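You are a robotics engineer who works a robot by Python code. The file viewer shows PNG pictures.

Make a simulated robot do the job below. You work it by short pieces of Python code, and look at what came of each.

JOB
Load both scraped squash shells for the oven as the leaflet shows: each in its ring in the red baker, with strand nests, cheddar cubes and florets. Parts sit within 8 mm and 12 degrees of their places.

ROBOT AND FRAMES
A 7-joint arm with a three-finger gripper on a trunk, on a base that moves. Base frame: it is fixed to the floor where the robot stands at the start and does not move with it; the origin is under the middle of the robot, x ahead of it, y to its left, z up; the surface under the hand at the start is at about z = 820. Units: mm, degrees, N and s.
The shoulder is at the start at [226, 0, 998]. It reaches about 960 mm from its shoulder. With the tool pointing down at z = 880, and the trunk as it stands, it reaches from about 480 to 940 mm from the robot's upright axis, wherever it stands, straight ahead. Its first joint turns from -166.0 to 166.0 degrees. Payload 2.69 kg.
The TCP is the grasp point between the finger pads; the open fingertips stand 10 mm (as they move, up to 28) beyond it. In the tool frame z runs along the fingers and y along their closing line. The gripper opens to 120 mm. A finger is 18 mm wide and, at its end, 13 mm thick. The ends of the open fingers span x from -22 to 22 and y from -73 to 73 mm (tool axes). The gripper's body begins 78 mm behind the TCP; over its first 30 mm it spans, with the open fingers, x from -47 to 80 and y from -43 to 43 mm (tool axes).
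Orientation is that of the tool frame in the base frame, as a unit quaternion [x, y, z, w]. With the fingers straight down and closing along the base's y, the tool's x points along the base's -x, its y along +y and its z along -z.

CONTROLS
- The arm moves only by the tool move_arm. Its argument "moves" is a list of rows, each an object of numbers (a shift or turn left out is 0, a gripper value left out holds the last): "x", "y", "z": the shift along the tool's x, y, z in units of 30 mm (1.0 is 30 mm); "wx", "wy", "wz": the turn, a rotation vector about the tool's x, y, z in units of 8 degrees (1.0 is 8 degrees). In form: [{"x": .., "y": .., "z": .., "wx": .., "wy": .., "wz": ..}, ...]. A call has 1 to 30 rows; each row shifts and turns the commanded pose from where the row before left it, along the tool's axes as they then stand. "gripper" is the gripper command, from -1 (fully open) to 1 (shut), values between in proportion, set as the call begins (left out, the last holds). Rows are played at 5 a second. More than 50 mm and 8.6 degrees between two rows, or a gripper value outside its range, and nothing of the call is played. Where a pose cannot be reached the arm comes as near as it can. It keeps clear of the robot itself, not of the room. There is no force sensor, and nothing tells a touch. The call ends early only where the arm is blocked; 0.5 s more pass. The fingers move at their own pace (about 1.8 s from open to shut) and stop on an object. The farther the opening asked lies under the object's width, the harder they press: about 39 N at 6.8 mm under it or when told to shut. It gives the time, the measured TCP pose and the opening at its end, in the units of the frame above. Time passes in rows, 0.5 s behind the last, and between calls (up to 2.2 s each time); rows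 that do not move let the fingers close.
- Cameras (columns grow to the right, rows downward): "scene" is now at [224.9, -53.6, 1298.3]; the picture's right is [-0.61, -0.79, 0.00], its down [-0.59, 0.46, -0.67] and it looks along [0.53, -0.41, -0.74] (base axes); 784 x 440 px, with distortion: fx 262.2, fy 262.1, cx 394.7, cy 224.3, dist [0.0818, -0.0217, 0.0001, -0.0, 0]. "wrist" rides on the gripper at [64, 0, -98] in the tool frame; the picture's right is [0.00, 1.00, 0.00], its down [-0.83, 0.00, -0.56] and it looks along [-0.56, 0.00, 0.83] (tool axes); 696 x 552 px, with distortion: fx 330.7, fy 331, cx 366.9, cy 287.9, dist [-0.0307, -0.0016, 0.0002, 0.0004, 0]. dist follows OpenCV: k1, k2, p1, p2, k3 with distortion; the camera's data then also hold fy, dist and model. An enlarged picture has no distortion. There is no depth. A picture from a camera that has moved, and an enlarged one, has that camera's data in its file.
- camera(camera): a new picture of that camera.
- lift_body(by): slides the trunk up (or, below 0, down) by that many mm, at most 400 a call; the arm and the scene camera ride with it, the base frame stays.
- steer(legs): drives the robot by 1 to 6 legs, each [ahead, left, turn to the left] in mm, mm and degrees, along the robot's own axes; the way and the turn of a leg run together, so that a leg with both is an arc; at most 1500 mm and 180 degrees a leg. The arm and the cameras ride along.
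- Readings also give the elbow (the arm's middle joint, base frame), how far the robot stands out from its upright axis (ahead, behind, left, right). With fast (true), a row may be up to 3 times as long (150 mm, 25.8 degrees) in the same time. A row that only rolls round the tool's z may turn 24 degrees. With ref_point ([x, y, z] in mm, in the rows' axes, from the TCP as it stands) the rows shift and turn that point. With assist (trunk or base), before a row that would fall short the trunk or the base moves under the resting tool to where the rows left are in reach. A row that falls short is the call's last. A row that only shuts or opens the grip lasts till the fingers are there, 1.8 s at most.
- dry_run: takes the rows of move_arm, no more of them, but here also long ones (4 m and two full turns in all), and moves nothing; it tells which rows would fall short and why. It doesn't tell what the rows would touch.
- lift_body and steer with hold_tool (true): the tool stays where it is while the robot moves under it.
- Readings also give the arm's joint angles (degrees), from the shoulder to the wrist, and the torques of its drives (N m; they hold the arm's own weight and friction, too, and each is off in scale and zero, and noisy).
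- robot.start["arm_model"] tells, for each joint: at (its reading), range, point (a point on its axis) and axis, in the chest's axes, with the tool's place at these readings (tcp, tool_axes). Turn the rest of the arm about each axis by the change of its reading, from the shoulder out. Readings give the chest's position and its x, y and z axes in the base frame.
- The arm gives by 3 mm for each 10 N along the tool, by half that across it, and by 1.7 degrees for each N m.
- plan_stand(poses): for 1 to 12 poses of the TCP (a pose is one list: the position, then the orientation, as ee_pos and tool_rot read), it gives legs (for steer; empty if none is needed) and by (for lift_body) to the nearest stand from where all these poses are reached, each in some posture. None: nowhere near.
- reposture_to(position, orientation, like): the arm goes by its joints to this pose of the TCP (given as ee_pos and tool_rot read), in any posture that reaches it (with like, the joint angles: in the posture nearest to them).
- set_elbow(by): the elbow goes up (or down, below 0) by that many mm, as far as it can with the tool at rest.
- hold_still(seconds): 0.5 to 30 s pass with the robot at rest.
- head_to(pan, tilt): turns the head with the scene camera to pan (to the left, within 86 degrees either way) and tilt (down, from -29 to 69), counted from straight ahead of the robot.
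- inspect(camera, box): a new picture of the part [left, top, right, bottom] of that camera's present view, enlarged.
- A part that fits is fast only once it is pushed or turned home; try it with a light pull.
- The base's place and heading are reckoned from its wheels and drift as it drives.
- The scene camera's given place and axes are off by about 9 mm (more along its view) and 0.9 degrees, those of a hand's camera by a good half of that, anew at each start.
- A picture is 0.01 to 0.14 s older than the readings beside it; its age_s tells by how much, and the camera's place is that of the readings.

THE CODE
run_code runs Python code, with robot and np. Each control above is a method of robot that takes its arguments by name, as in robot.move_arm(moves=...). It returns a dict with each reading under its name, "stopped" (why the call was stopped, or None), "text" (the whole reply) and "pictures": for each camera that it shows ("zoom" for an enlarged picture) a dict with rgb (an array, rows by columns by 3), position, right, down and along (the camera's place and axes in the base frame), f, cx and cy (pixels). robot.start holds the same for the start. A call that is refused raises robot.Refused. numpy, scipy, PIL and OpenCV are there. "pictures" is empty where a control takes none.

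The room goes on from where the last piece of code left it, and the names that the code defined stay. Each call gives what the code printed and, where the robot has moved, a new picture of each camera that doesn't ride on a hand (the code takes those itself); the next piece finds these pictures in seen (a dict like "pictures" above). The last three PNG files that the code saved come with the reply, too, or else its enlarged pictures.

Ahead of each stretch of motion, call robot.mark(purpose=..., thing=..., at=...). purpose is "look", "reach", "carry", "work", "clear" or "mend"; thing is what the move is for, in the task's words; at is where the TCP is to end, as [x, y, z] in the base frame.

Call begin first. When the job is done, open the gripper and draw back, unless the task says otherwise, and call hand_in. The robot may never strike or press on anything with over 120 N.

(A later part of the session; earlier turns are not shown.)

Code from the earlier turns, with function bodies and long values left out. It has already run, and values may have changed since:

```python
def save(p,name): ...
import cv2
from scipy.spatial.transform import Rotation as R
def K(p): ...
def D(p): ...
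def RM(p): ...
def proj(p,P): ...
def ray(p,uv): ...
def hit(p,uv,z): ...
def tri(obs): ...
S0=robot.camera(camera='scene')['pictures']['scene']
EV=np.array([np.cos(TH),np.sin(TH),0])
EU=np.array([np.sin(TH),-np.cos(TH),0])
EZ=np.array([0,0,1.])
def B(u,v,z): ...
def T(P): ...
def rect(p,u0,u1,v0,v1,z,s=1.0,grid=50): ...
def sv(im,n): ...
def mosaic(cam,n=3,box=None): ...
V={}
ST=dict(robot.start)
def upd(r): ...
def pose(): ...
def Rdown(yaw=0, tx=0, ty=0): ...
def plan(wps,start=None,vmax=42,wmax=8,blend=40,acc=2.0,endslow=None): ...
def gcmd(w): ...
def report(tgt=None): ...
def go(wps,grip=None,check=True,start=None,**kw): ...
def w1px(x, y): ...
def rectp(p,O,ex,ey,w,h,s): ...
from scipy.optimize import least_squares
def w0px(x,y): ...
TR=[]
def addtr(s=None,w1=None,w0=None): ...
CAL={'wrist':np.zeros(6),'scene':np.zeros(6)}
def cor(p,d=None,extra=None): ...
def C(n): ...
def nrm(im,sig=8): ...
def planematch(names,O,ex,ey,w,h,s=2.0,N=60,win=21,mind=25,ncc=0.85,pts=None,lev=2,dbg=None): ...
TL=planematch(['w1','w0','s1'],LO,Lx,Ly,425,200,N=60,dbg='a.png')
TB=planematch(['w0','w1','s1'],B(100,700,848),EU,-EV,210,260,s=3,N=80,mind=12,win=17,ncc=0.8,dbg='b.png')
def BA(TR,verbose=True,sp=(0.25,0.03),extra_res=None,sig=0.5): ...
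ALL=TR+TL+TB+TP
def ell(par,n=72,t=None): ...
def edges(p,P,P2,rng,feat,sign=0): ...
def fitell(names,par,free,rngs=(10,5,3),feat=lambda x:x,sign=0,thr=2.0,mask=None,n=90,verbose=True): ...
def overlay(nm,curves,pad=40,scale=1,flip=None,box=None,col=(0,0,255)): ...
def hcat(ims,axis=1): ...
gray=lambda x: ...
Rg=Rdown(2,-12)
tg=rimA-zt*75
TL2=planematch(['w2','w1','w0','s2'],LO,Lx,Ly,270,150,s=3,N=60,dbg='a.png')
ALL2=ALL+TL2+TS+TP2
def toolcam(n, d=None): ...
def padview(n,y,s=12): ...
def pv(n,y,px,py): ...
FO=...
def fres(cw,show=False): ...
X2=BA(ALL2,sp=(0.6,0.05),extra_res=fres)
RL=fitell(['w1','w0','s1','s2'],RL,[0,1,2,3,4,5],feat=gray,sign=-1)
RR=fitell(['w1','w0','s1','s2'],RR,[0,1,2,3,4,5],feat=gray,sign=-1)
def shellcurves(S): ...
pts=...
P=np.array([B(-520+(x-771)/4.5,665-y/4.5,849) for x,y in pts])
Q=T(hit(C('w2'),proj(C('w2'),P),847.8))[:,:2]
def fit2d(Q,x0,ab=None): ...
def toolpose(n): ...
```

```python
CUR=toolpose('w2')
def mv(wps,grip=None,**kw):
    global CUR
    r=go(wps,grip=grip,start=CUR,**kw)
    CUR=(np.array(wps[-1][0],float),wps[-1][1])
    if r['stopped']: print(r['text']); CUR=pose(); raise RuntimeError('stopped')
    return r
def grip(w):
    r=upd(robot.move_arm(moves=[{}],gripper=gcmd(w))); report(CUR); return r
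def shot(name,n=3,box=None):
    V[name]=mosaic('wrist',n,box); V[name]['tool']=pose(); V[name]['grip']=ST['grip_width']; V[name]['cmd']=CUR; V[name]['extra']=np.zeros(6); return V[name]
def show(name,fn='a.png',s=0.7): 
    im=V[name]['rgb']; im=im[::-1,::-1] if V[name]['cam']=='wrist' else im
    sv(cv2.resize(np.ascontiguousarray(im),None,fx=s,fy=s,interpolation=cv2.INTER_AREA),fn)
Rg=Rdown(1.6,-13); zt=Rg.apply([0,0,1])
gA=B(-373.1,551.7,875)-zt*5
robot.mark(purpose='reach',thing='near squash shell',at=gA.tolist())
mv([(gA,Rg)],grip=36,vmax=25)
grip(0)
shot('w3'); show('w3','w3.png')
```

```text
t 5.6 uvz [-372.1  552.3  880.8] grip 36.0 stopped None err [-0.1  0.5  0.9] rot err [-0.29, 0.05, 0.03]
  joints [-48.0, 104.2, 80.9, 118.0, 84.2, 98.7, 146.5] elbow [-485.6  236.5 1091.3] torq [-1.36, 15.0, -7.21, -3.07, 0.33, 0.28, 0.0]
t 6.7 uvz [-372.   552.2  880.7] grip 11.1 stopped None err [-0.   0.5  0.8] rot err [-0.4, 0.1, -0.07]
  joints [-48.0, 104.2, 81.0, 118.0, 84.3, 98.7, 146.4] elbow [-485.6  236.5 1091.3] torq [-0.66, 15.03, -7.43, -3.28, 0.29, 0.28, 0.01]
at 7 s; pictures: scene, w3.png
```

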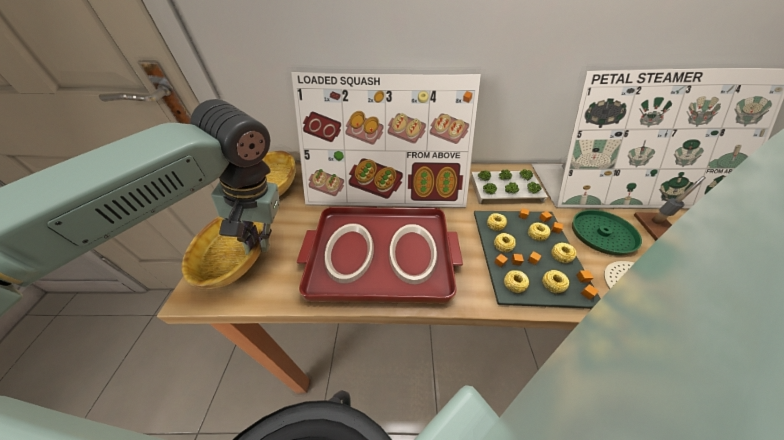

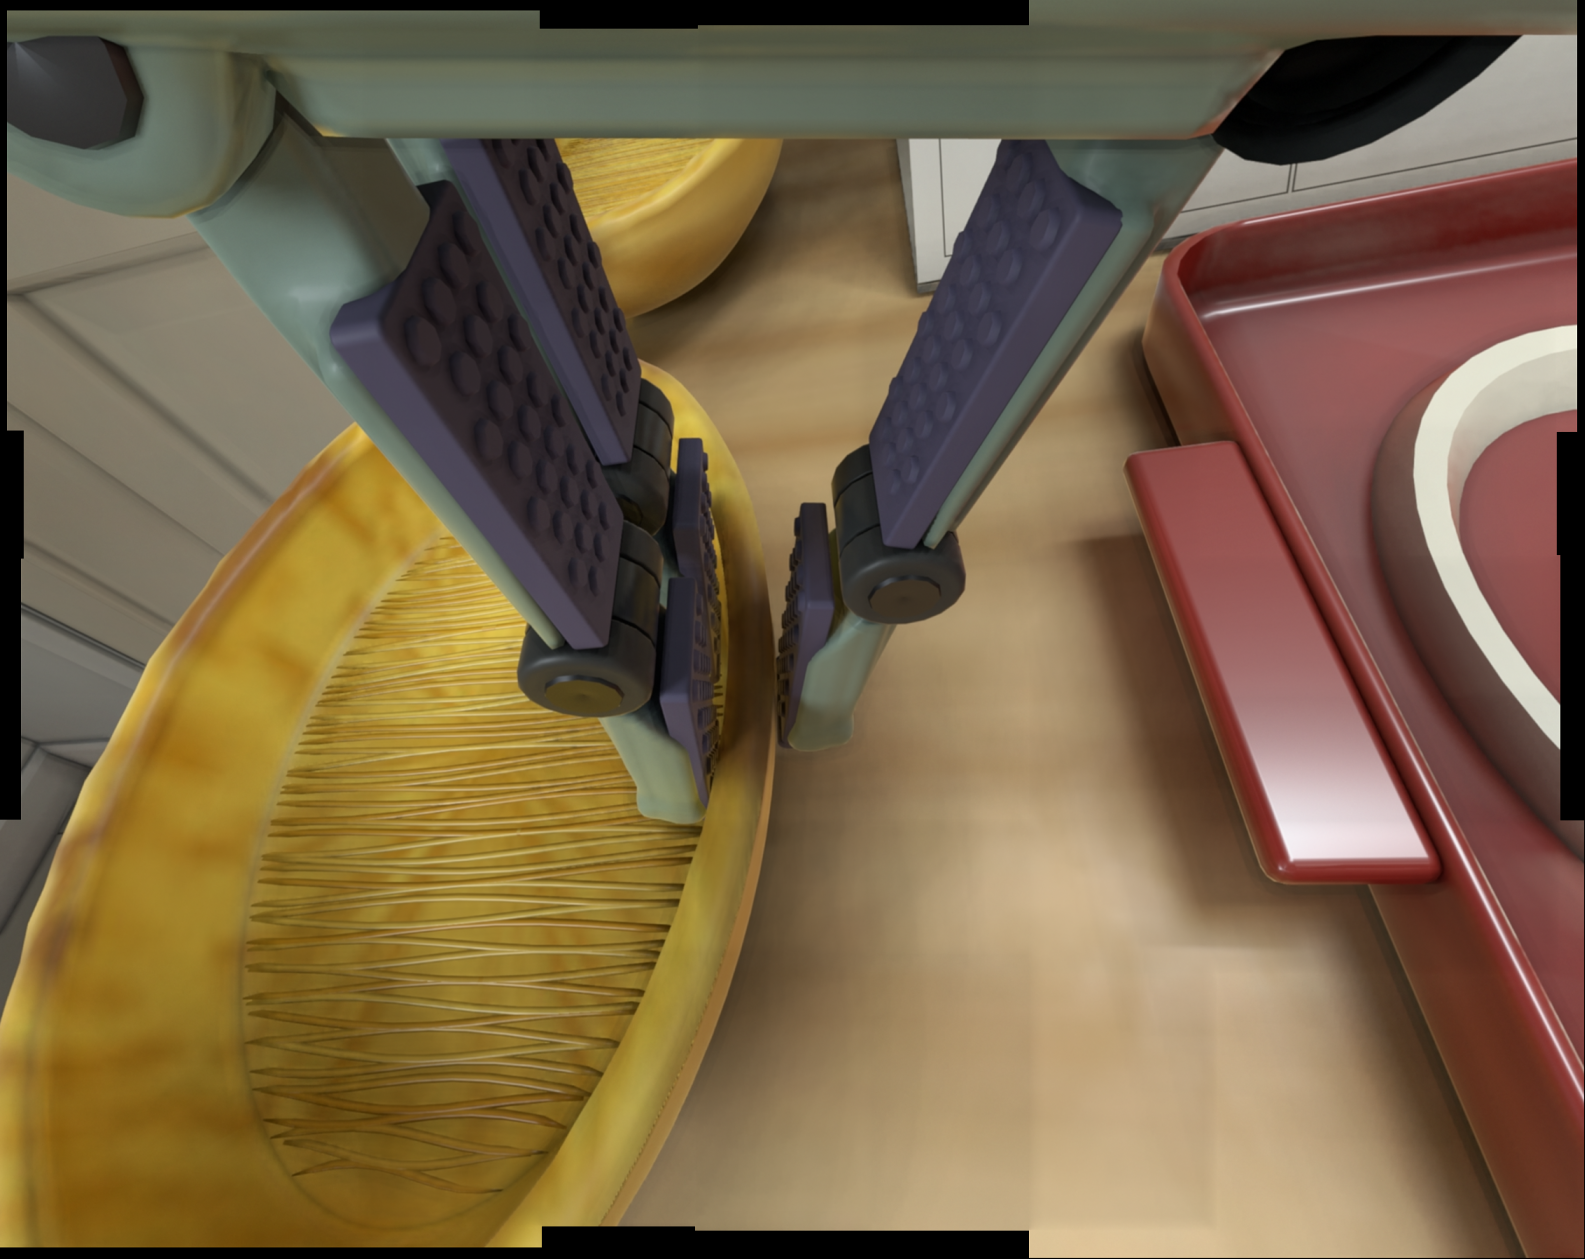

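```python
far=lambda t:(t>10)&(t<170)
ri=fitell(['w1','w0','s1'],[RR[0],RR[1],823,39.5,59,-1],[2,3,4],rngs=(8,4,3),feat=lambda x:x[...,1],sign=1,mask={'w1':far,'w0':lambda t:(t>60)&(t<220),'s1':far})
ro=fitell(['w1','w0','s1'],[RR[0],RR[1],832.3,46,68.5,-1],[3,4],rngs=(4,3,3),feat=gray,sign=1)
def shellpose(u,v,z,yaw): return B(u,v,z),R.from_euler('z',yaw,degrees=True)
def comp(obj_from,obj_to,tool):
    dR=obj_to[1]*obj_from[1].inv(); return obj_to[0]+dR.apply(tool[0]-obj_from[0]),dR*tool[1]
A0=shellpose(-434.4,550,847.8,1.6)
G=CUR
up=comp(A0,shellpose(-430,551,847.8+62,1.2),G); over=comp(A0,shellpose(RR[0]-8,RR[1],847.8+62,-1),G); pre=comp(A0,shellpose(RR[0],RR[1],847.8+28,-1),G)
robot.mark(purpose='carry',thing='near squash shell to the right ring',at=comp(A0,shellpose(RR[0],RR[1],851,-1),G)[0].tolist())
mv([(up[0],up[1],28),(over[0],over[1],30),pre],vmax=32,acc=3)
shot('w4'); show('w4','w4.png',0.6)
V['s4']=mosaic('scene',6,[300,190,470,310]); V['s4']['extra']=V['s1']['extra']
sv(overlay('s4',shellcurves([RR[0],RR[1],875+28,66.3,98.5,-1])+[ell(RR)],scale=1.5,pad=80),'s4.png')
```

```text
[-53.27, 562.73, 822.01, 40.04, 59.48, -1.0] n 115 med 0.14
[-53.27, 562.73, 832.3, 45.97, 68.34, -1.0] n 264 med 0.10
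t 10.6 uvz [  8.8 563.9 907.6] grip 11.1 stopped None err [-0.4  2.3 -0.3] rot err [-0.04, 0.02, -0.02]
  joints [5.5, 114.5, 84.5, 113.0, 67.8, 98.2, 100.7] elbow [-289.5  469.2 1151.6] torq [-1.4, 15.2, -8.0, -4.52, 0.08, 0.7, 0.04]
at 11 s; pictures: scene, w4.png, s4.png
```

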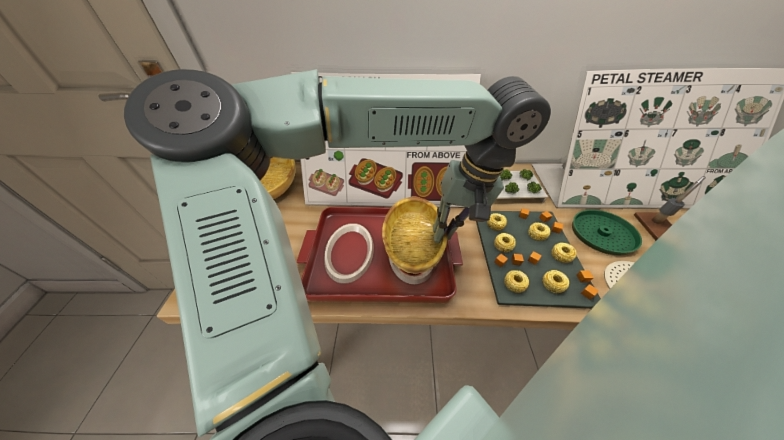

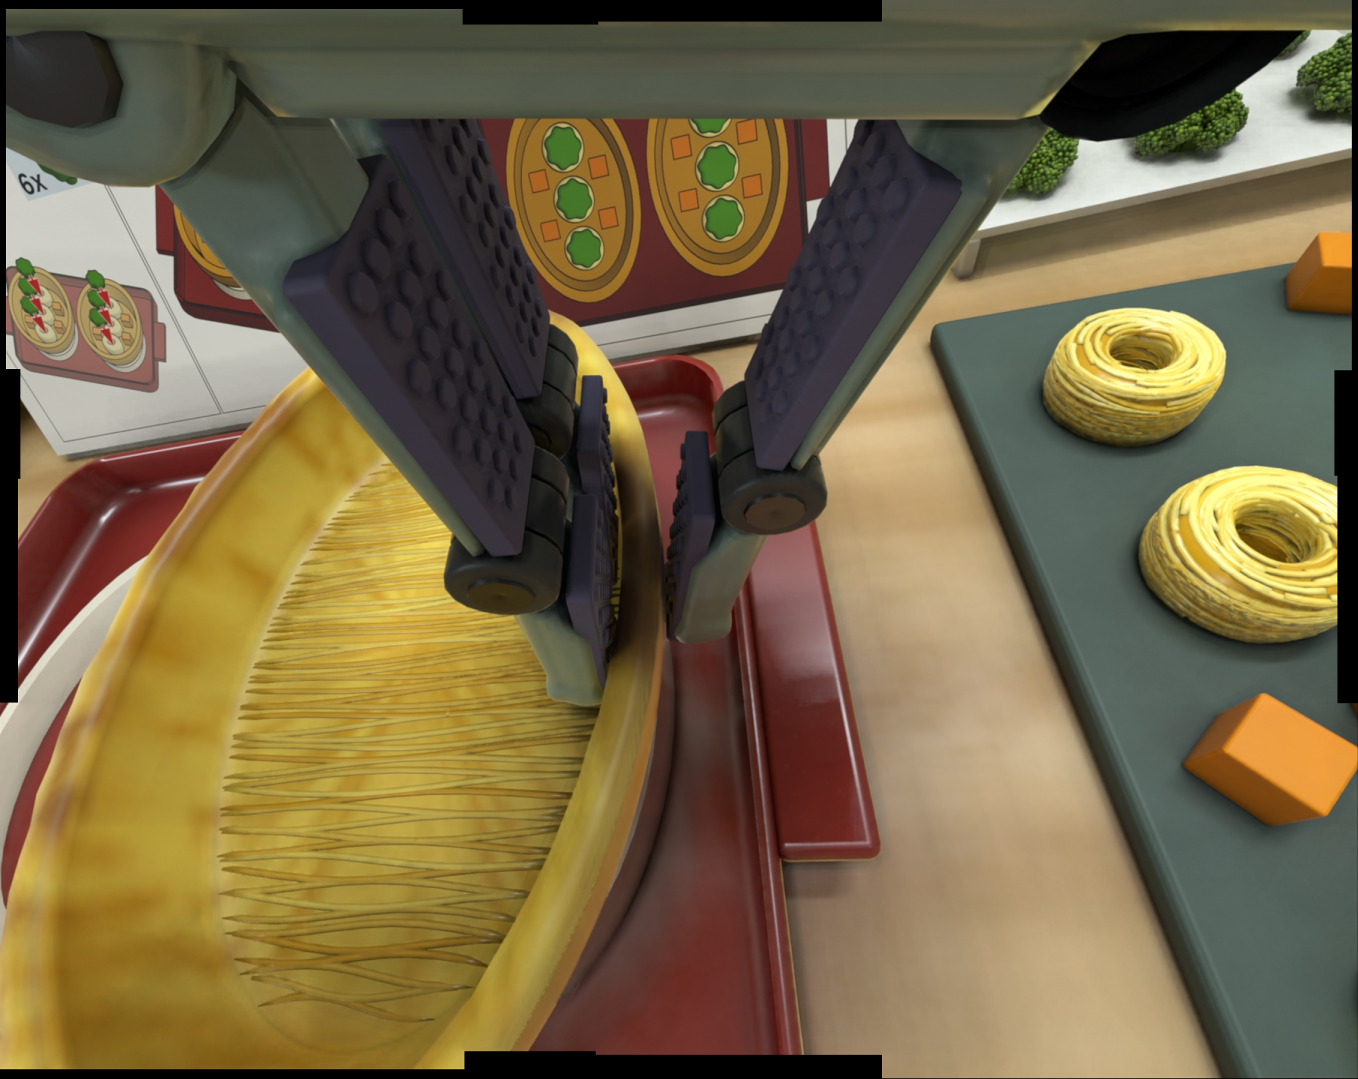

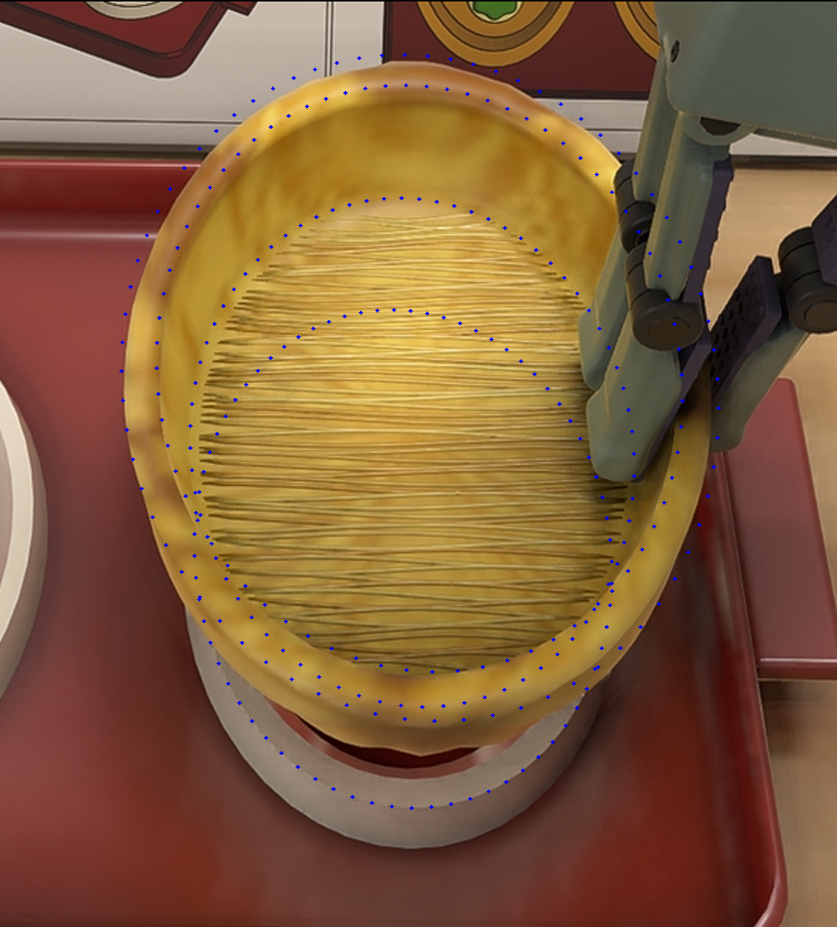

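```python
def shell_h(x,y):
    f=np.hypot(x/51.3,y/76.2); return np.clip((f-1)/0.136,0,1)*27.0,f
AS=4.0
ax,ay=np.meshgrid(np.arange(-70,70,1/AS),np.arange(102,-102,-1/AS)); ah,af=shell_h(ax,ay)
AP=ax.reshape(-1,1)*EU+ay.reshape(-1,1)*EV+ah.reshape(-1,1)*EZ
def atlas(p,sp):
    uv=proj(p,sp[0]+sp[1].apply(AP)).astype(np.float32)
    im=cv2.remap(p['rgb'],uv[:,0].reshape(ax.shape),uv[:,1].reshape(ax.shape),cv2.INTER_CUBIC); im[af>1.3]=0; return im
def apt(px):
    x=-70+px[:,0]/AS;y=102-px[:,1]/AS;h,f=shell_h(x,y);return x[:,None]*EU+y[:,None]*EV+h[:,None]*EZ
def trackshell(refs,views,sp,its=3,dbg=None,fixed=None):
    for it in range(its):
        obs=[];ims=[]
        for p in views:
            im=atlas(p,sp);g=nrm(im);ims.append(im);mp=[];mq=[]
            for rp in refs:
                g0=nrm(rp);p0=cv2.goodFeaturesToTrack(g0,250,0.02,12,mask=((af<1.24)).astype(np.uint8),blockSize=9)
                p1,st,_=cv2.calcOpticalFlowPyrLK(g0,g,p0,None,winSize=(31,31),maxLevel=2 if it==0 else 1)
                for a,b,s in zip(p0[:,0],p1[:,0],st[:,0]):
                    if s and np.linalg.norm(a-b)<40 and 0<b[0]<g.shape[1] and 0<b[1]<g.shape[0]:
                        A=cv2.getRectSubPix(g0,(31,31),tuple(map(float,a))).astype(float);Bq=cv2.getRectSubPix(g,(31,31),tuple(map(float,b))).astype(float)
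                        if Bq.std()>1 and np.corrcoef(A.ravel(),Bq.ravel())[0,1]>0.6: mp.append(a);mq.append(b)
            if mp: obs.append((p,apt(np.array(mp)),proj(p,sp[0]+sp[1].apply(apt(np.array(mq))))))
        def mk(x): return sp[0]+B(*x[:3]),R.from_rotvec(B(*np.radians(x[3:])))*sp[1]
        def res(x):
            q=mk(x);r=[((proj(p,q[0]+q[1].apply(P))-uv)/p['f']*np.linalg.norm(p['position']-sp[0])).ravel() for p,P,uv in obs]
            if fixed is not None: r.append(x[fixed]*50)
            return np.concatenate(r)
        o=least_squares(res,np.zeros(6),loss='cauchy',f_scale=0.3);sp=mk(o.x)
    print('shell',T(sp[0]),'rot(u,v,z)',np.round(T(np.degrees(sp[1].as_rotvec())),2).tolist(),'n',[len(x[1]) for x in obs],'med %.2f'%np.median(np.abs(o.fun)))
    if dbg: sv(hcat(list(refs)+ims),dbg)
    return sp
REF=[atlas(C('w2'),A0),atlas(C('s1A'),A0)]
trackshell(REF,[C('w3')],A0)
exp=shellpose(RR[0],RR[1],847.8+28,-1)
trackshell(REF,[C('w4')],exp); trackshell(REF,[C('s4')],exp)
spA=trackshell(REF,[C('w4'),C('s4')],exp,dbg='at.png')
print(T(toolpose('w4')[0]-CUR[0]),T(toolpose('w3')[0]-G[0]))
```

```text
shell [-432.8  550.3  849.2] rot(u,v,z) [0.18, 0.01, 1.06] n [216] med 0.09
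shell [-51.5 563.7 873.6] rot(u,v,z) [0.06, -1.81, -1.44] n [214] med 0.13
shell [-52.8 564.  871.8] rot(u,v,z) [0.15, -1.78, -1.44] n [197] med 0.12
shell [-52.7 563.9 871.9] rot(u,v,z) [0.11, -1.5, -1.44] n [214, 195] med 0.21
[ 1.5  1.6 -0.8] [1.8 1.  1.4]
at 11 s; pictures: none, as the robot has not moved
```

```python
spA=(spA[0]+B(0.3,0,0.6),spA[1])
fin=comp(spA,shellpose(RR[0],RR[1],850.3,-1),CUR); print(T(fin[0]))
robot.mark(purpose='carry',thing='near squash shell into the right ring',at=fin[0].tolist())
mv([fin],vmax=9)
shot('w5',3,[100,100,696,460]); V['s5']=mosaic('scene',6,[370,200,470,300]); V['s5']['extra']=V['s1']['extra']
e=shellpose(RR[0],RR[1],850.3,-1)
trackshell(REF,[C('w5')],e); trackshell(REF,[C('s5')],e)
sv(overlay('s5',shellcurves([RR[0],RR[1],877.5,66.3,98.5,-1]),scale=1.5,pad=80),'s4.png')
```

```text
[  9.2 561.  884. ]
t 11.8 uvz [ 10.3 561.9 884.6] grip 11.1 stopped None err [1.1 0.9 0.6] rot err [-0.84, -0.06, -0.11]
  joints [7.5, 113.7, 87.8, 113.6, 69.6, 97.7, 98.8] elbow [-279.7  479.4 1143.8] torq [-1.18, 14.84, -6.49, -4.24, -0.07, 0.63, -0.03]
shell [-53.9 562.3 853.5] rot(u,v,z) [0.02, 0.55, -1.02] n [138] med 0.10
shell [-52.8 563.  851.7] rot(u,v,z) [0.29, 0.62, -0.93] n [202] med 0.12
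at 12 s; pictures: scene, s4.png
```

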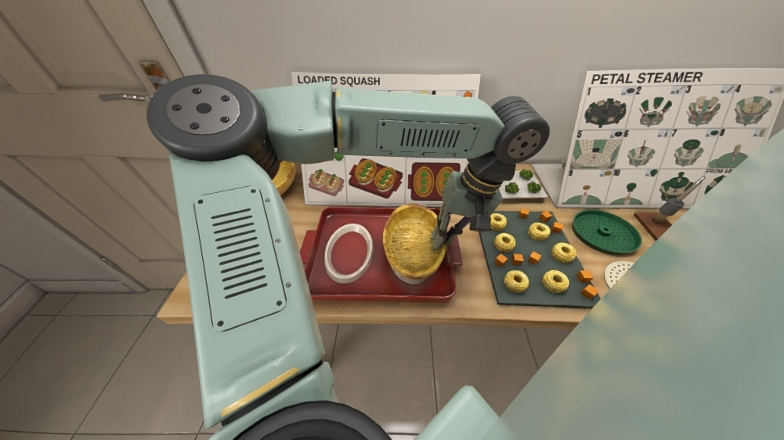

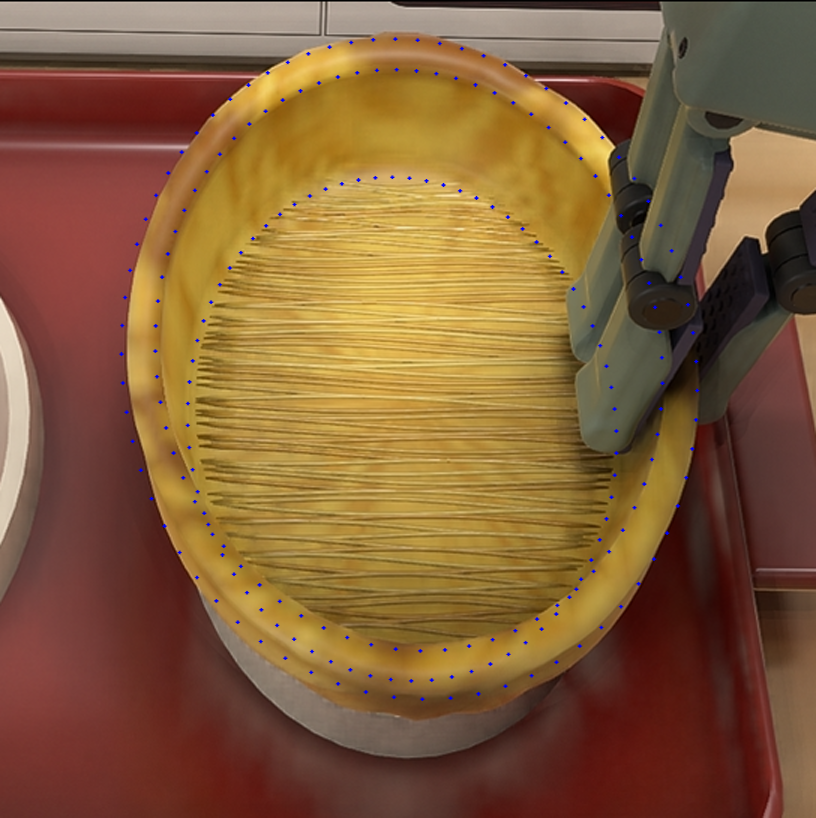

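```python
B0=trackshell(REF,[C('w2'),C('w1'),C('s2')],shellpose(-431,789,847.8,-4),dbg='at.png',fixed=[3,4])
d=ray(C('s1') if False else cor(dict(S0,cam='scene')),[[100,97],[165,92],[200,200],[500,163]])
c0=cor(dict(S0,cam='scene'))['position']
print('wall foot',T(hit(cor(dict(S0,cam='scene')),[[500,164]],820)))
for vv in(850,900): print(T(c0+d*((vv-c0@EV)/(d@EV))[:,None]))
yawB=np.degrees(B0[1].as_rotvec()[2])
for lean in(0,6,10,14):
    Rb=Rdown(yawB,14)*R.from_rotvec(np.radians([0,-lean,0])); zt=Rb.apply([0,0,1])
    rim=B0[0]+B0[1].apply(B(-62.1,0,27.2)); gB=rim-zt*5.5
    rows=plan([(CUR[0]-CUR[1].apply([0,0,60]),CUR[1],25),(B(-400,600,985),Rdown(-2,6,-lean/2),120),(gB-zt*70,Rb)],start=CUR)
    rows+=plan([(gB,Rb)],start=(gB-zt*70,Rb))
    print(lean,T(zt*100),len(rows),robot.dry_run(moves=rows)['text'])
```

```text
shell [-430.6  789.5  847.5] rot(u,v,z) [0.01, 0.0, -4.51] n [138, 68, 66] med 0.17
wall foot [[229.3 900.1 820. ]]
[[-759.4  850.  1026.9]
 [-610.   850.  1041.3]
 [-712.5  850.   715.3]
 [ 204.9  850.   858.1]]
[[-811.5  900.  1005.6]
 [-650.4  900.  1021.2]
 [-760.9  900.   669.8]
 [ 228.1  900.   823.7]]
0 [ 24.1  -1.9 -97. ] 21 would fall short: row 14, 15, 16, 17, 18 (row 14: joint 6, 7 at its end (1 is at the shoulder); short by 23.0 mm and 1.0 degrees; no clear posture reaches the last pose from here; it does with the base 100.0 mm ahead and 0.0 to the left; it does with the tool turned by [2.0, -30.0, 5.0] degrees about the base axes; with assist the robot looks for a place from which the rows are in reach)
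6 [ 24.8   8.5 -96.5] 21 would fall short: row 14, 15, 16, 17, 18 (row 14: joint 6, 7 at its end (1 is at the shoulder); short by 12.0 mm and 1.0 degrees; no clear posture reaches the last pose from here; it does with the base 100.0 mm ahead and 0.0 to the left; it does with the tool turned by [1.0, -15.0, 4.0] degrees about the base axes; with assist the robot looks for a place from which the rows are in reach)
10 [ 25.1  15.4 -95.6] 21 would fall short: row 14, 15, 16, 17, 18 (row 14: joint 6, 7 at its end (1 is at the shoulder); short by 7.0 mm and 0.0 degrees; another posture of the arm reaches the last pose; with assist the robot looks for a place from which the rows are in reach)
14 [ 25.3  22.3 -94.1] 21 would fall short: row 15, 16, 17, 18 (row 15: joint 6, 7 at its end (1 is at the shoulder); short by 39.0 mm and 2.0 degrees; another posture of the arm reaches the last pose; with assist the robot looks for a place from which the rows are in reach)
at 12 s; pictures: scene
```

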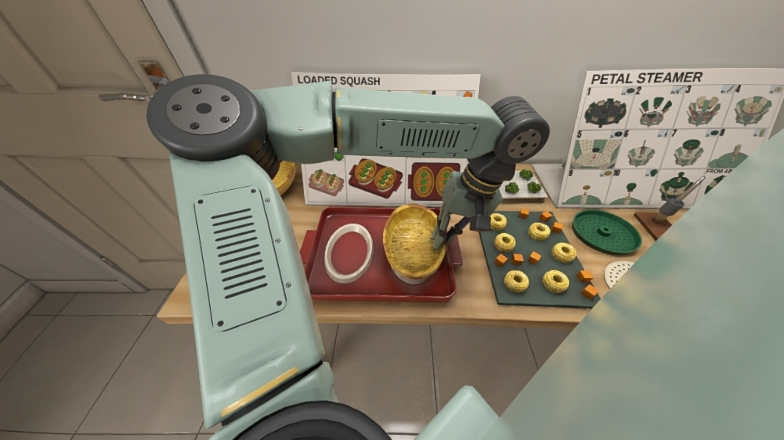

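```python
def rimgrasp(sp,phi,lean=0):
    a,b=62.1,92.3;c,s=np.cos(np.radians(phi)),np.sin(np.radians(phi));h=np.hypot(a*c,b*s)
    slope=np.degrees(np.arctan(np.tan(np.radians(13.6))*h/62.1))
    Rb=sp[1]*Rdown(phi,slope)*R.from_rotvec(np.radians([0,-lean,0]))
    rim=sp[0]+sp[1].apply(B(-a*a*c/h,-b*b*s/h,27.2)); return rim-Rb.apply([0,0,5.0]),Rb
for phi,lean in((10,8),(15,6),(20,0),(20,6),(25,0),(30,0),(40,0)):
    gB,Rb=rimgrasp(B0,phi,lean); zt=Rb.apply([0,0,1])
    rows=plan([(CUR[0]-CUR[1].apply([0,0,60]),CUR[1],25),(B(-380,600,975),Rdown(phi*0.6,7,-lean/2),120),(gB-zt*65,Rb)],start=CUR)
    rows+=plan([(gB,Rb)],start=(gB-zt*65,Rb))
    print(phi,lean,T(gB),T(zt*100),len(rows),robot.dry_run(moves=rows)['text'][:150])
```

```text
10 8 [-493.5  770.1  879.5] [ 22.2  16.1 -96.2] 20 would fall short: row 15, 16, 17 (row 15: joint 7 at its end (1 is at the shoulder); short by 15.0 mm and 1.0 degrees; another posture of the arm reac
15 6 [-491.9  759.3  879.5] [ 21.9  14.7 -96.4] 20 would fall short: row 16, 17 (row 16: joint 7 at its end (1 is at the shoulder); short by 22.0 mm and 1.0 degrees; another posture of the arm reaches 
20 0 [-489.7  749.7  879.5] [ 24.1   6.7 -96.8] 20 would fall short: row 16, 17 (row 16: joint 7 at its end (1 is at the shoulder); short by 14.0 mm and 1.0 degrees; another posture of the arm reaches 
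20 6 [-489.6  749.2  879.5] [ 21.2  16.7 -96.3] 20 would fall short: row 17 (row 17: joint 7 at its end (1 is at the shoulder); short by 3.0 mm and 0.0 degrees; another posture of the arm reaches the l
25 0 [-486.8  740.7  879.5] [ 24.1   9.  -96.6] 20 every row is in reach
30 0 [-483.5  732.7  879.5] [ 24.   11.5 -96.4] 20 every row is in reach
40 0 [-476.2  720.   879.5] [ 23.1  16.5 -95.9] 19 every row is in reach
at 12 s; pictures: scene
```

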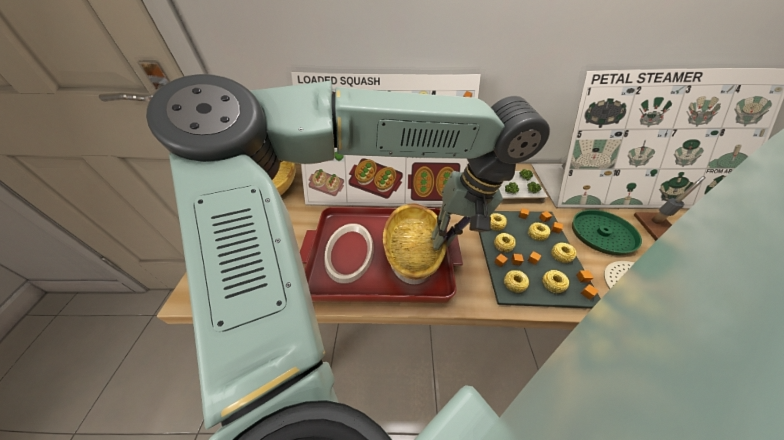

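```python
gB,Rb=rimgrasp(B0,30); zt=Rb.apply([0,0,1])
upA=CUR[0]-CUR[1].apply([0,0,65])
robot.mark(purpose='clear',thing='first squash shell in the right ring',at=upA.tolist())
grip(28)
robot.mark(purpose='reach',thing='far squash shell',at=(gB-zt*65).tolist())
mv([(upA,CUR[1],25),(B(-380,600,975),Rdown(18,7),120),(gB-zt*65,Rb)],acc=3,endslow=2.5)
shot('w6'); show('w6','w6.png',0.6)
V['s6']=mosaic('scene',5,[225,140,490,310]); V['s6']['extra']=V['s1']['extra']
A1=trackshell(REF,[C('s6')],shellpose(RR[0],RR[1],852,-1))
trackshell(REF,[C('w6')],B0); trackshell(REF,[C('s6')],B0); print(T(toolpose('w6')[0]-CUR[0]))
```

```text
t 12.6 uvz [  9.7 561.1 883.4] grip 27.7 stopped None err [ 0.5  0.1 -0.6] rot err [-0.33, 0.01, -0.11]
  joints [7.1, 113.5, 87.6, 113.8, 69.7, 97.3, 98.9] elbow [-279.3  476.6 1143.4] torq [-0.37, 15.02, -6.63, -4.45, 0.02, 0.52, 0.02]
t 16.9 uvz [-499.9  725.3  943.2] grip 27.7 stopped None err [-0.8 -0.   1. ] rot err [-0.17, 0.02, -0.07]
  joints [-23.9, 100.4, 77.6, 46.9, 75.5, 102.6, 164.8] elbow [-434.1  371.7 1070.3] torq [0.11, 23.9, -5.68, -0.02, -0.5, 0.05, 0.03]
shell [-53.2 562.4 852.4] rot(u,v,z) [0.09, 0.11, -0.89] n [224] med 0.14
shell [-430.   788.4  847.9] rot(u,v,z) [0.11, 0.04, -4.57] n [238] med 0.19
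shell [-428.   786.1  850. ] rot(u,v,z) [-0.17, 0.36, -4.22] n [115] med 0.13
[-0.9  0.3  1.1]
at 17 s; pictures: scene, w6.png
```

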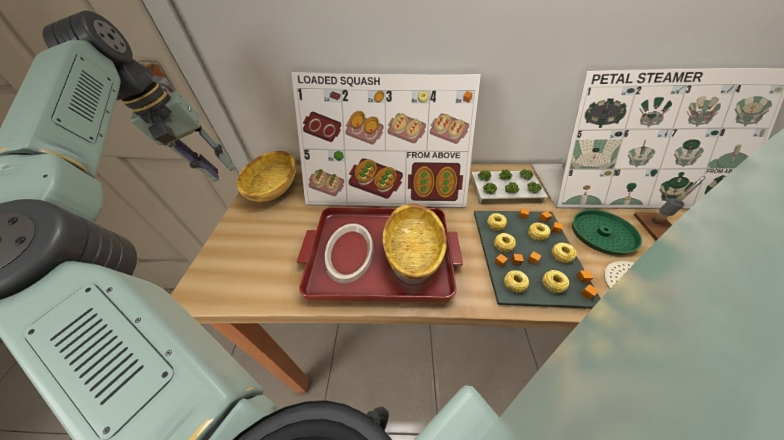

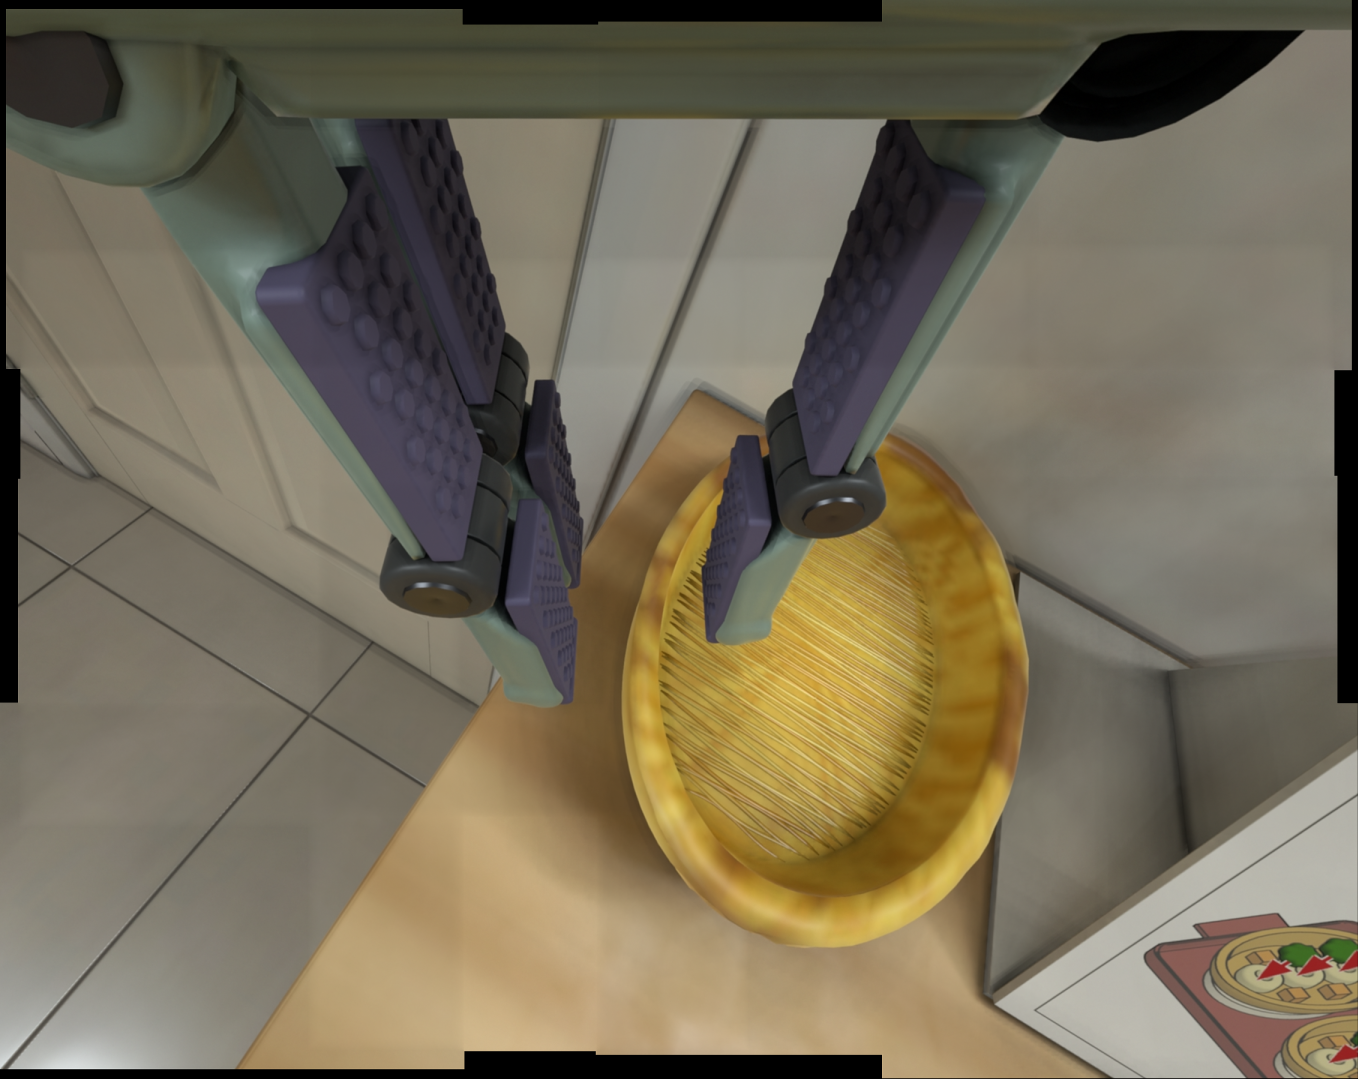

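```python
B0=trackshell(REF,[C('w6')],B0); CUR=toolpose('w6')
gB,Rb=rimgrasp(B0,30); gB=gB+Rb.apply([0,0,0.5])
def carryB(G):
    w=[(*comp(B0,shellpose(-433,782,847.8+50,-4),G),25),(*comp(B0,shellpose(-430,570,847.8+64,-2),G),110),(*comp(B0,shellpose(RL[0]-10,RL[1],847.8+64,-1),G),30),comp(B0,shellpose(RL[0]-1,RL[1],847.8+30,-1),G)]
    return w
w=carryB((gB,Rb)); rows=plan([(gB,Rb)],start=CUR)+plan(w+[comp(B0,shellpose(RL[0],RL[1],852,-1),(gB,Rb))],start=(gB,Rb))
print(len(rows),robot.dry_run(moves=rows)['text'])
robot.mark(purpose='reach',thing='far squash shell',at=gB.tolist())
mv([(gB,Rb)],vmax=22)
grip(0)
shot('w7',3,[100,60,696,460]); show('w7','w7.png',0.6); trackshell(REF,[C('w7')],B0)
```

```text
shell [-430.   788.4  847.9] rot(u,v,z) [0.11, 0.04, -4.57] n [238] med 0.19
17 every row is in reach
t 18.3 uvz [-480.1  731.1  879.6] grip 27.7 stopped None err [ 2.7 -0.6  0.3] rot err [-0.2, -0.1, -0.01]
  joints [-26.6, 94.9, 79.4, 56.2, 77.3, 96.7, 160.6] elbow [-447.8  362.1 1036.2] torq [-0.78, 24.04, -6.69, 0.11, -0.44, -0.03, 0.04]
t 19.3 uvz [-480.3  731.2  880. ] grip 11.7 stopped None err [ 2.5 -0.5  0.7] rot err [0.02, -0.16, -0.23]
  joints [-26.7, 94.8, 79.2, 56.2, 77.2, 96.6, 160.5] elbow [-451.4  360.  1035.2] torq [-1.01, 23.24, -6.61, 0.24, -0.46, 0.11, 0.08]
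shell [-427.9  789.2  848.2] rot(u,v,z) [0.06, 0.84, -4.56] n [150] med 0.25
at 19 s; pictures: scene, w7.png
```

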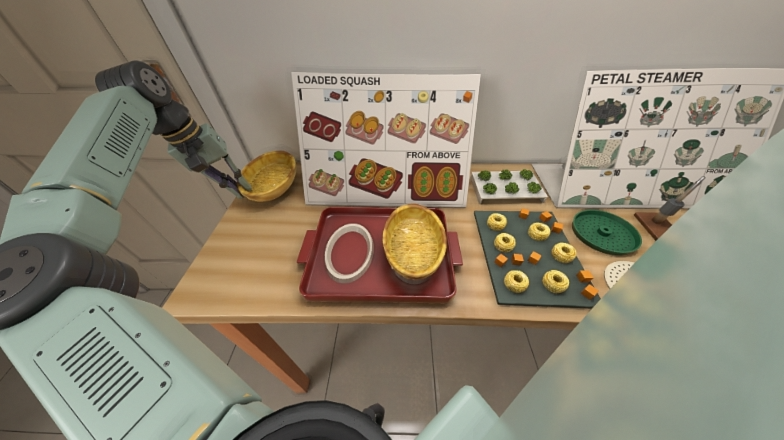

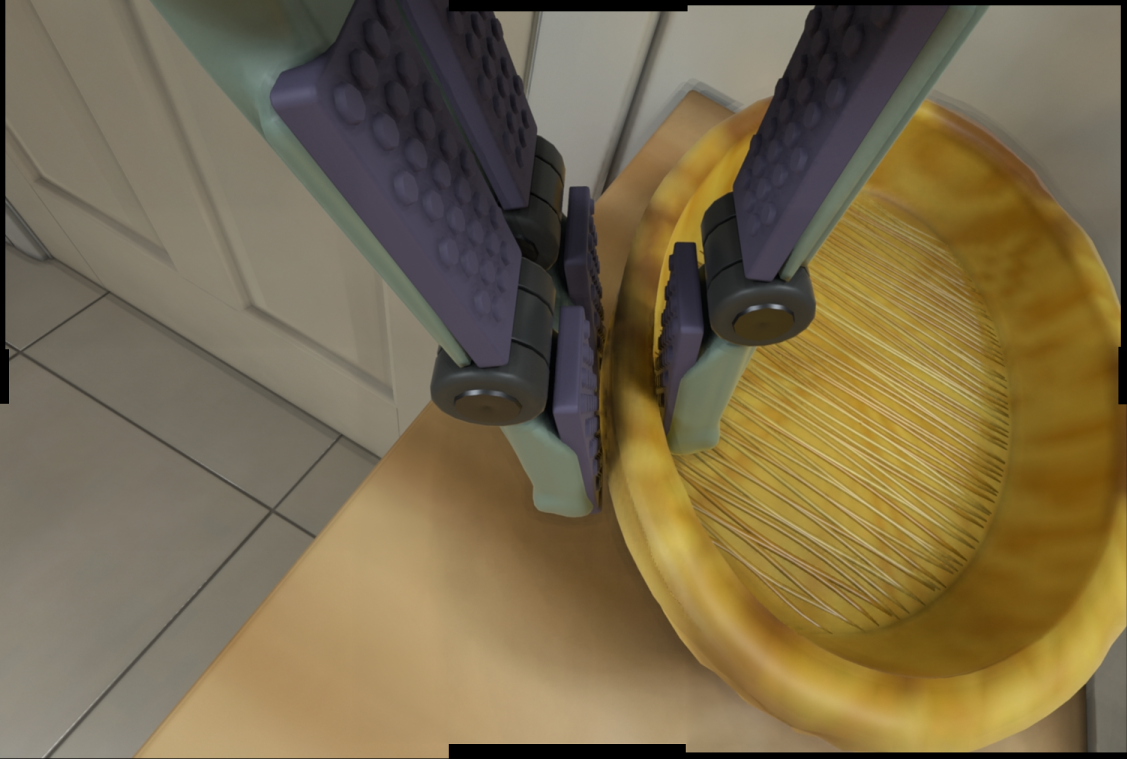

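```python
G=CUR; w=carryB(G)
robot.mark(purpose='carry',thing='far squash shell to the left ring',at=comp(B0,shellpose(RL[0],RL[1],852,-1),G)[0].tolist())
mv(w,vmax=32,acc=3)
shot('w8'); V['s8']=mosaic('scene',6,[300,190,470,310]); V['s8']['extra']=V['s1']['extra']
e=shellpose(RL[0]-1,RL[1],877,-1)
a=trackshell(REF,[C('w8')],e); 
try: b=trackshell(REF,[C('s8')],e)
except Exception as ex: print(ex)
a1=trackshell(REF,[C('w8')],A1); print(T(toolpose('w8')[0]-CUR[0]))
show('w8','w8.png',0.6)
```

```text
t 23.4 uvz [-243.3  507.3  909.7] grip 11.3 stopped None err [2.6 2.  0.4] rot err [-0.33, -0.13, -0.37]
  joints [-56.2, 98.6, 69.5, 130.6, 64.4, 85.4, 111.2] elbow [-495.4  183.4 1061.1] torq [-1.0, 12.1, -7.46, -3.99, -0.25, -0.74, 0.08]
shell [-193.5  565.3  876.7] rot(u,v,z) [-0.47, 2.11, -2.68] n [138] med 0.30
shell [-194.2  566.5  875.3] rot(u,v,z) [-0.49, 1.71, -2.6] n [186] med 0.14
shell [-52.8 561.9 853. ] rot(u,v,z) [-0.25, 0.2, -0.84] n [44] med 1.57
[ 2.1  0.9 -0.3]
at 23 s; pictures: scene, w8.png
```

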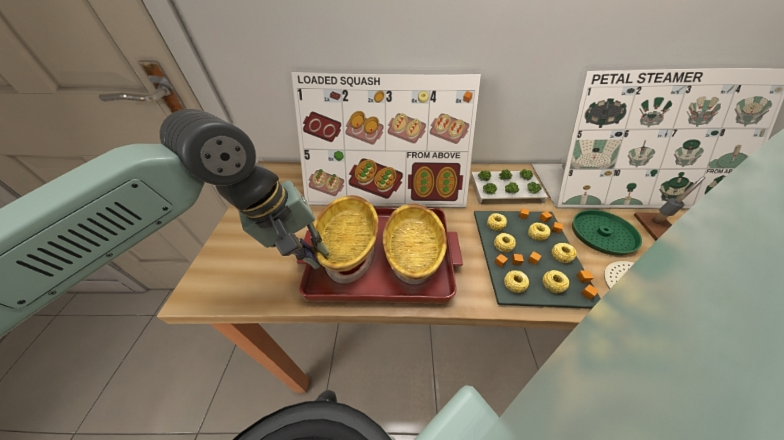

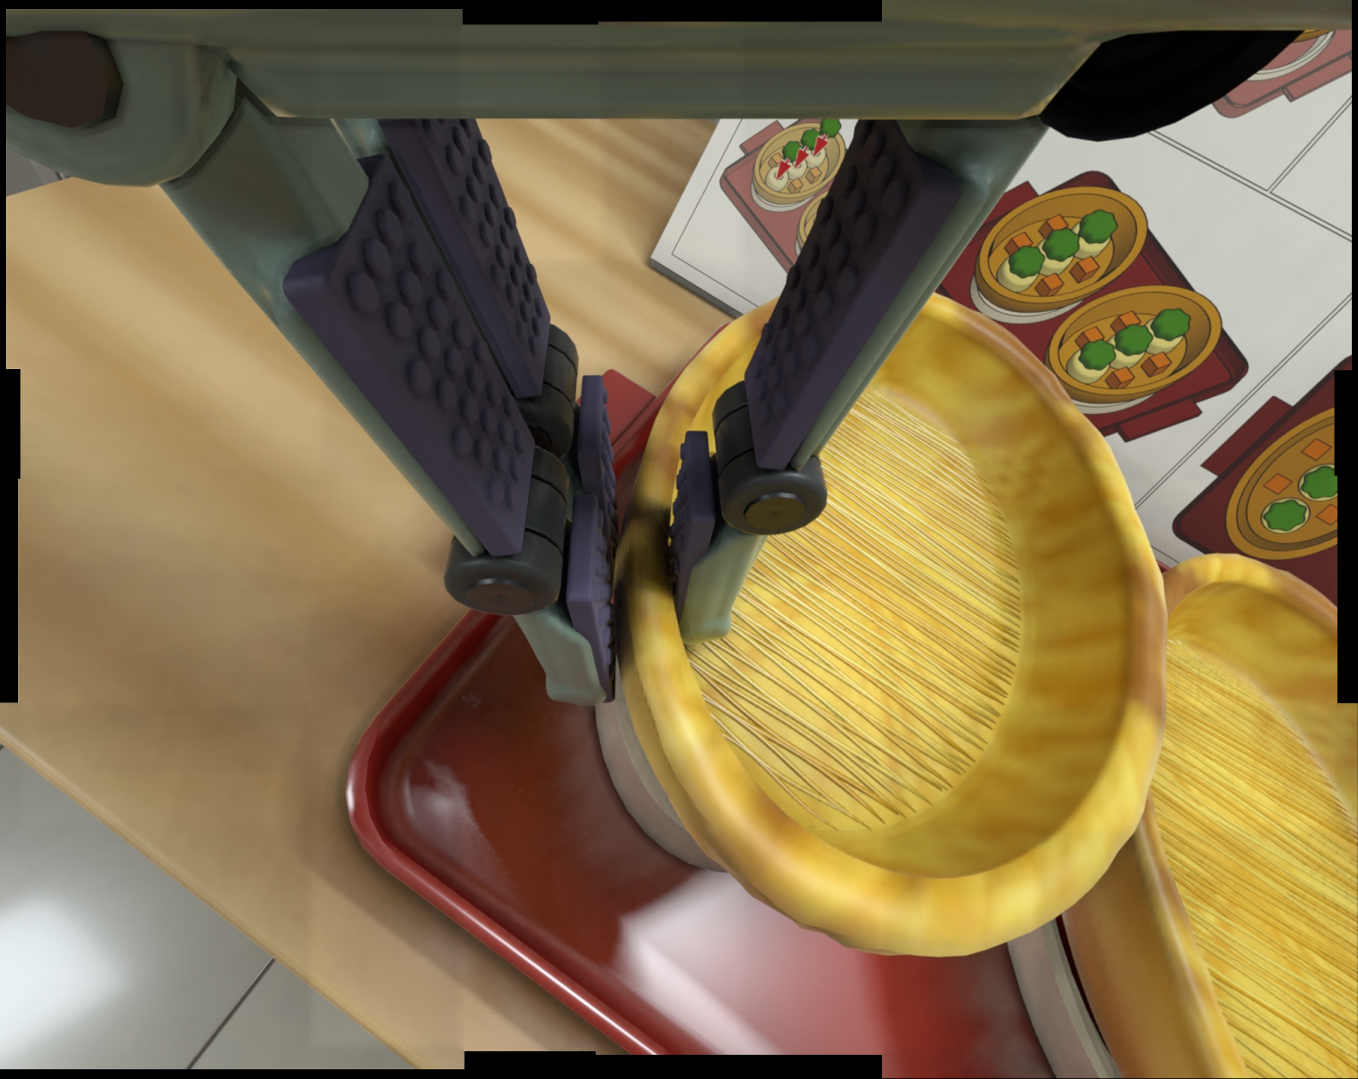

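```python
spB=((a[0]+b[0])/2,R.from_rotvec(B(*np.radians([-0.3,1.2,-2.6]))))
fin=comp(spB,shellpose(RL[0],RL[1],852.0,-0.95),CUR); print(T(fin[0]))
robot.mark(purpose='carry',thing='far squash shell into the left ring',at=fin[0].tolist())
mv([fin],vmax=9)
V['s9']=mosaic('scene',6,[300,195,400,300]); V['s9']['extra']=V['s1']['extra']
trackshell(REF,[C('s9')],shellpose(RL[0],RL[1],852.3,-1))
AM=robot.start['arm_model']; Q0=np.array(AM['at']); JP=np.array(AM['point']); JA=np.array(AM['axis']); JA/=np.linalg.norm(JA,axis=1)[:,None]; JR=np.array(AM['range'])
def fk(q,chest=None):
    cp,cR=chest if chest else (np.array(ST['chest position']),np.array(ST['chest axes']).T)
    Rm=np.eye(3);t=np.zeros(3);el=None
    for i in range(7):
        if i==3: el=Rm@JP[3]+t
        Ri=R.from_rotvec(JA[i]*np.radians(q[i]-Q0[i])).as_matrix(); t=Rm@(JP[i]-Ri@JP[i])+t; Rm=Rm@Ri
    return cp+cR@(Rm@np.array(AM['tcp'])+t),R.from_matrix(cR@Rm@np.array(AM['tool_axes']).T),cp+cR@el
def ik(p,r,q0,ez=None,chest=None):
    def res(q):
        a,b,e=fk(q,chest); o=[a-p,np.degrees((r.inv()*b).as_rotvec())*3]
        o.append([(e[2]-ez)*0.2] if ez else (q-q0)[:6]*1e-3); return np.concatenate(o)
    o=least_squares(res,np.array(q0,float),method='lm'); return o.x,np.linalg.norm(o.fun[:6])
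p,r,e=fk(ST['joint angles']); print(T(p),T(e))
```

```text
[-246.6  503.   883.9]
t 24.9 uvz [-245.2  504.1  883.3] grip 11.3 stopped None err [ 1.3  1.2 -0.6] rot err [0.12, 0.02, -0.07]
  joints [-58.0, 95.8, 72.5, 132.7, 67.4, 83.0, 110.6] elbow [-498.3  172.7 1044.2] torq [-0.66, 12.51, -7.04, -3.74, -0.19, -0.45, 0.02]
shell [-195.6  564.3  852.5] rot(u,v,z) [-0.04, 0.12, -1.17] n [190] med 0.14
[-244.6  502.9  885. ] [-498.6  171.1 1045.8]
at 25 s; pictures: scene, 255_zoom.png, 256_zoom.png
```

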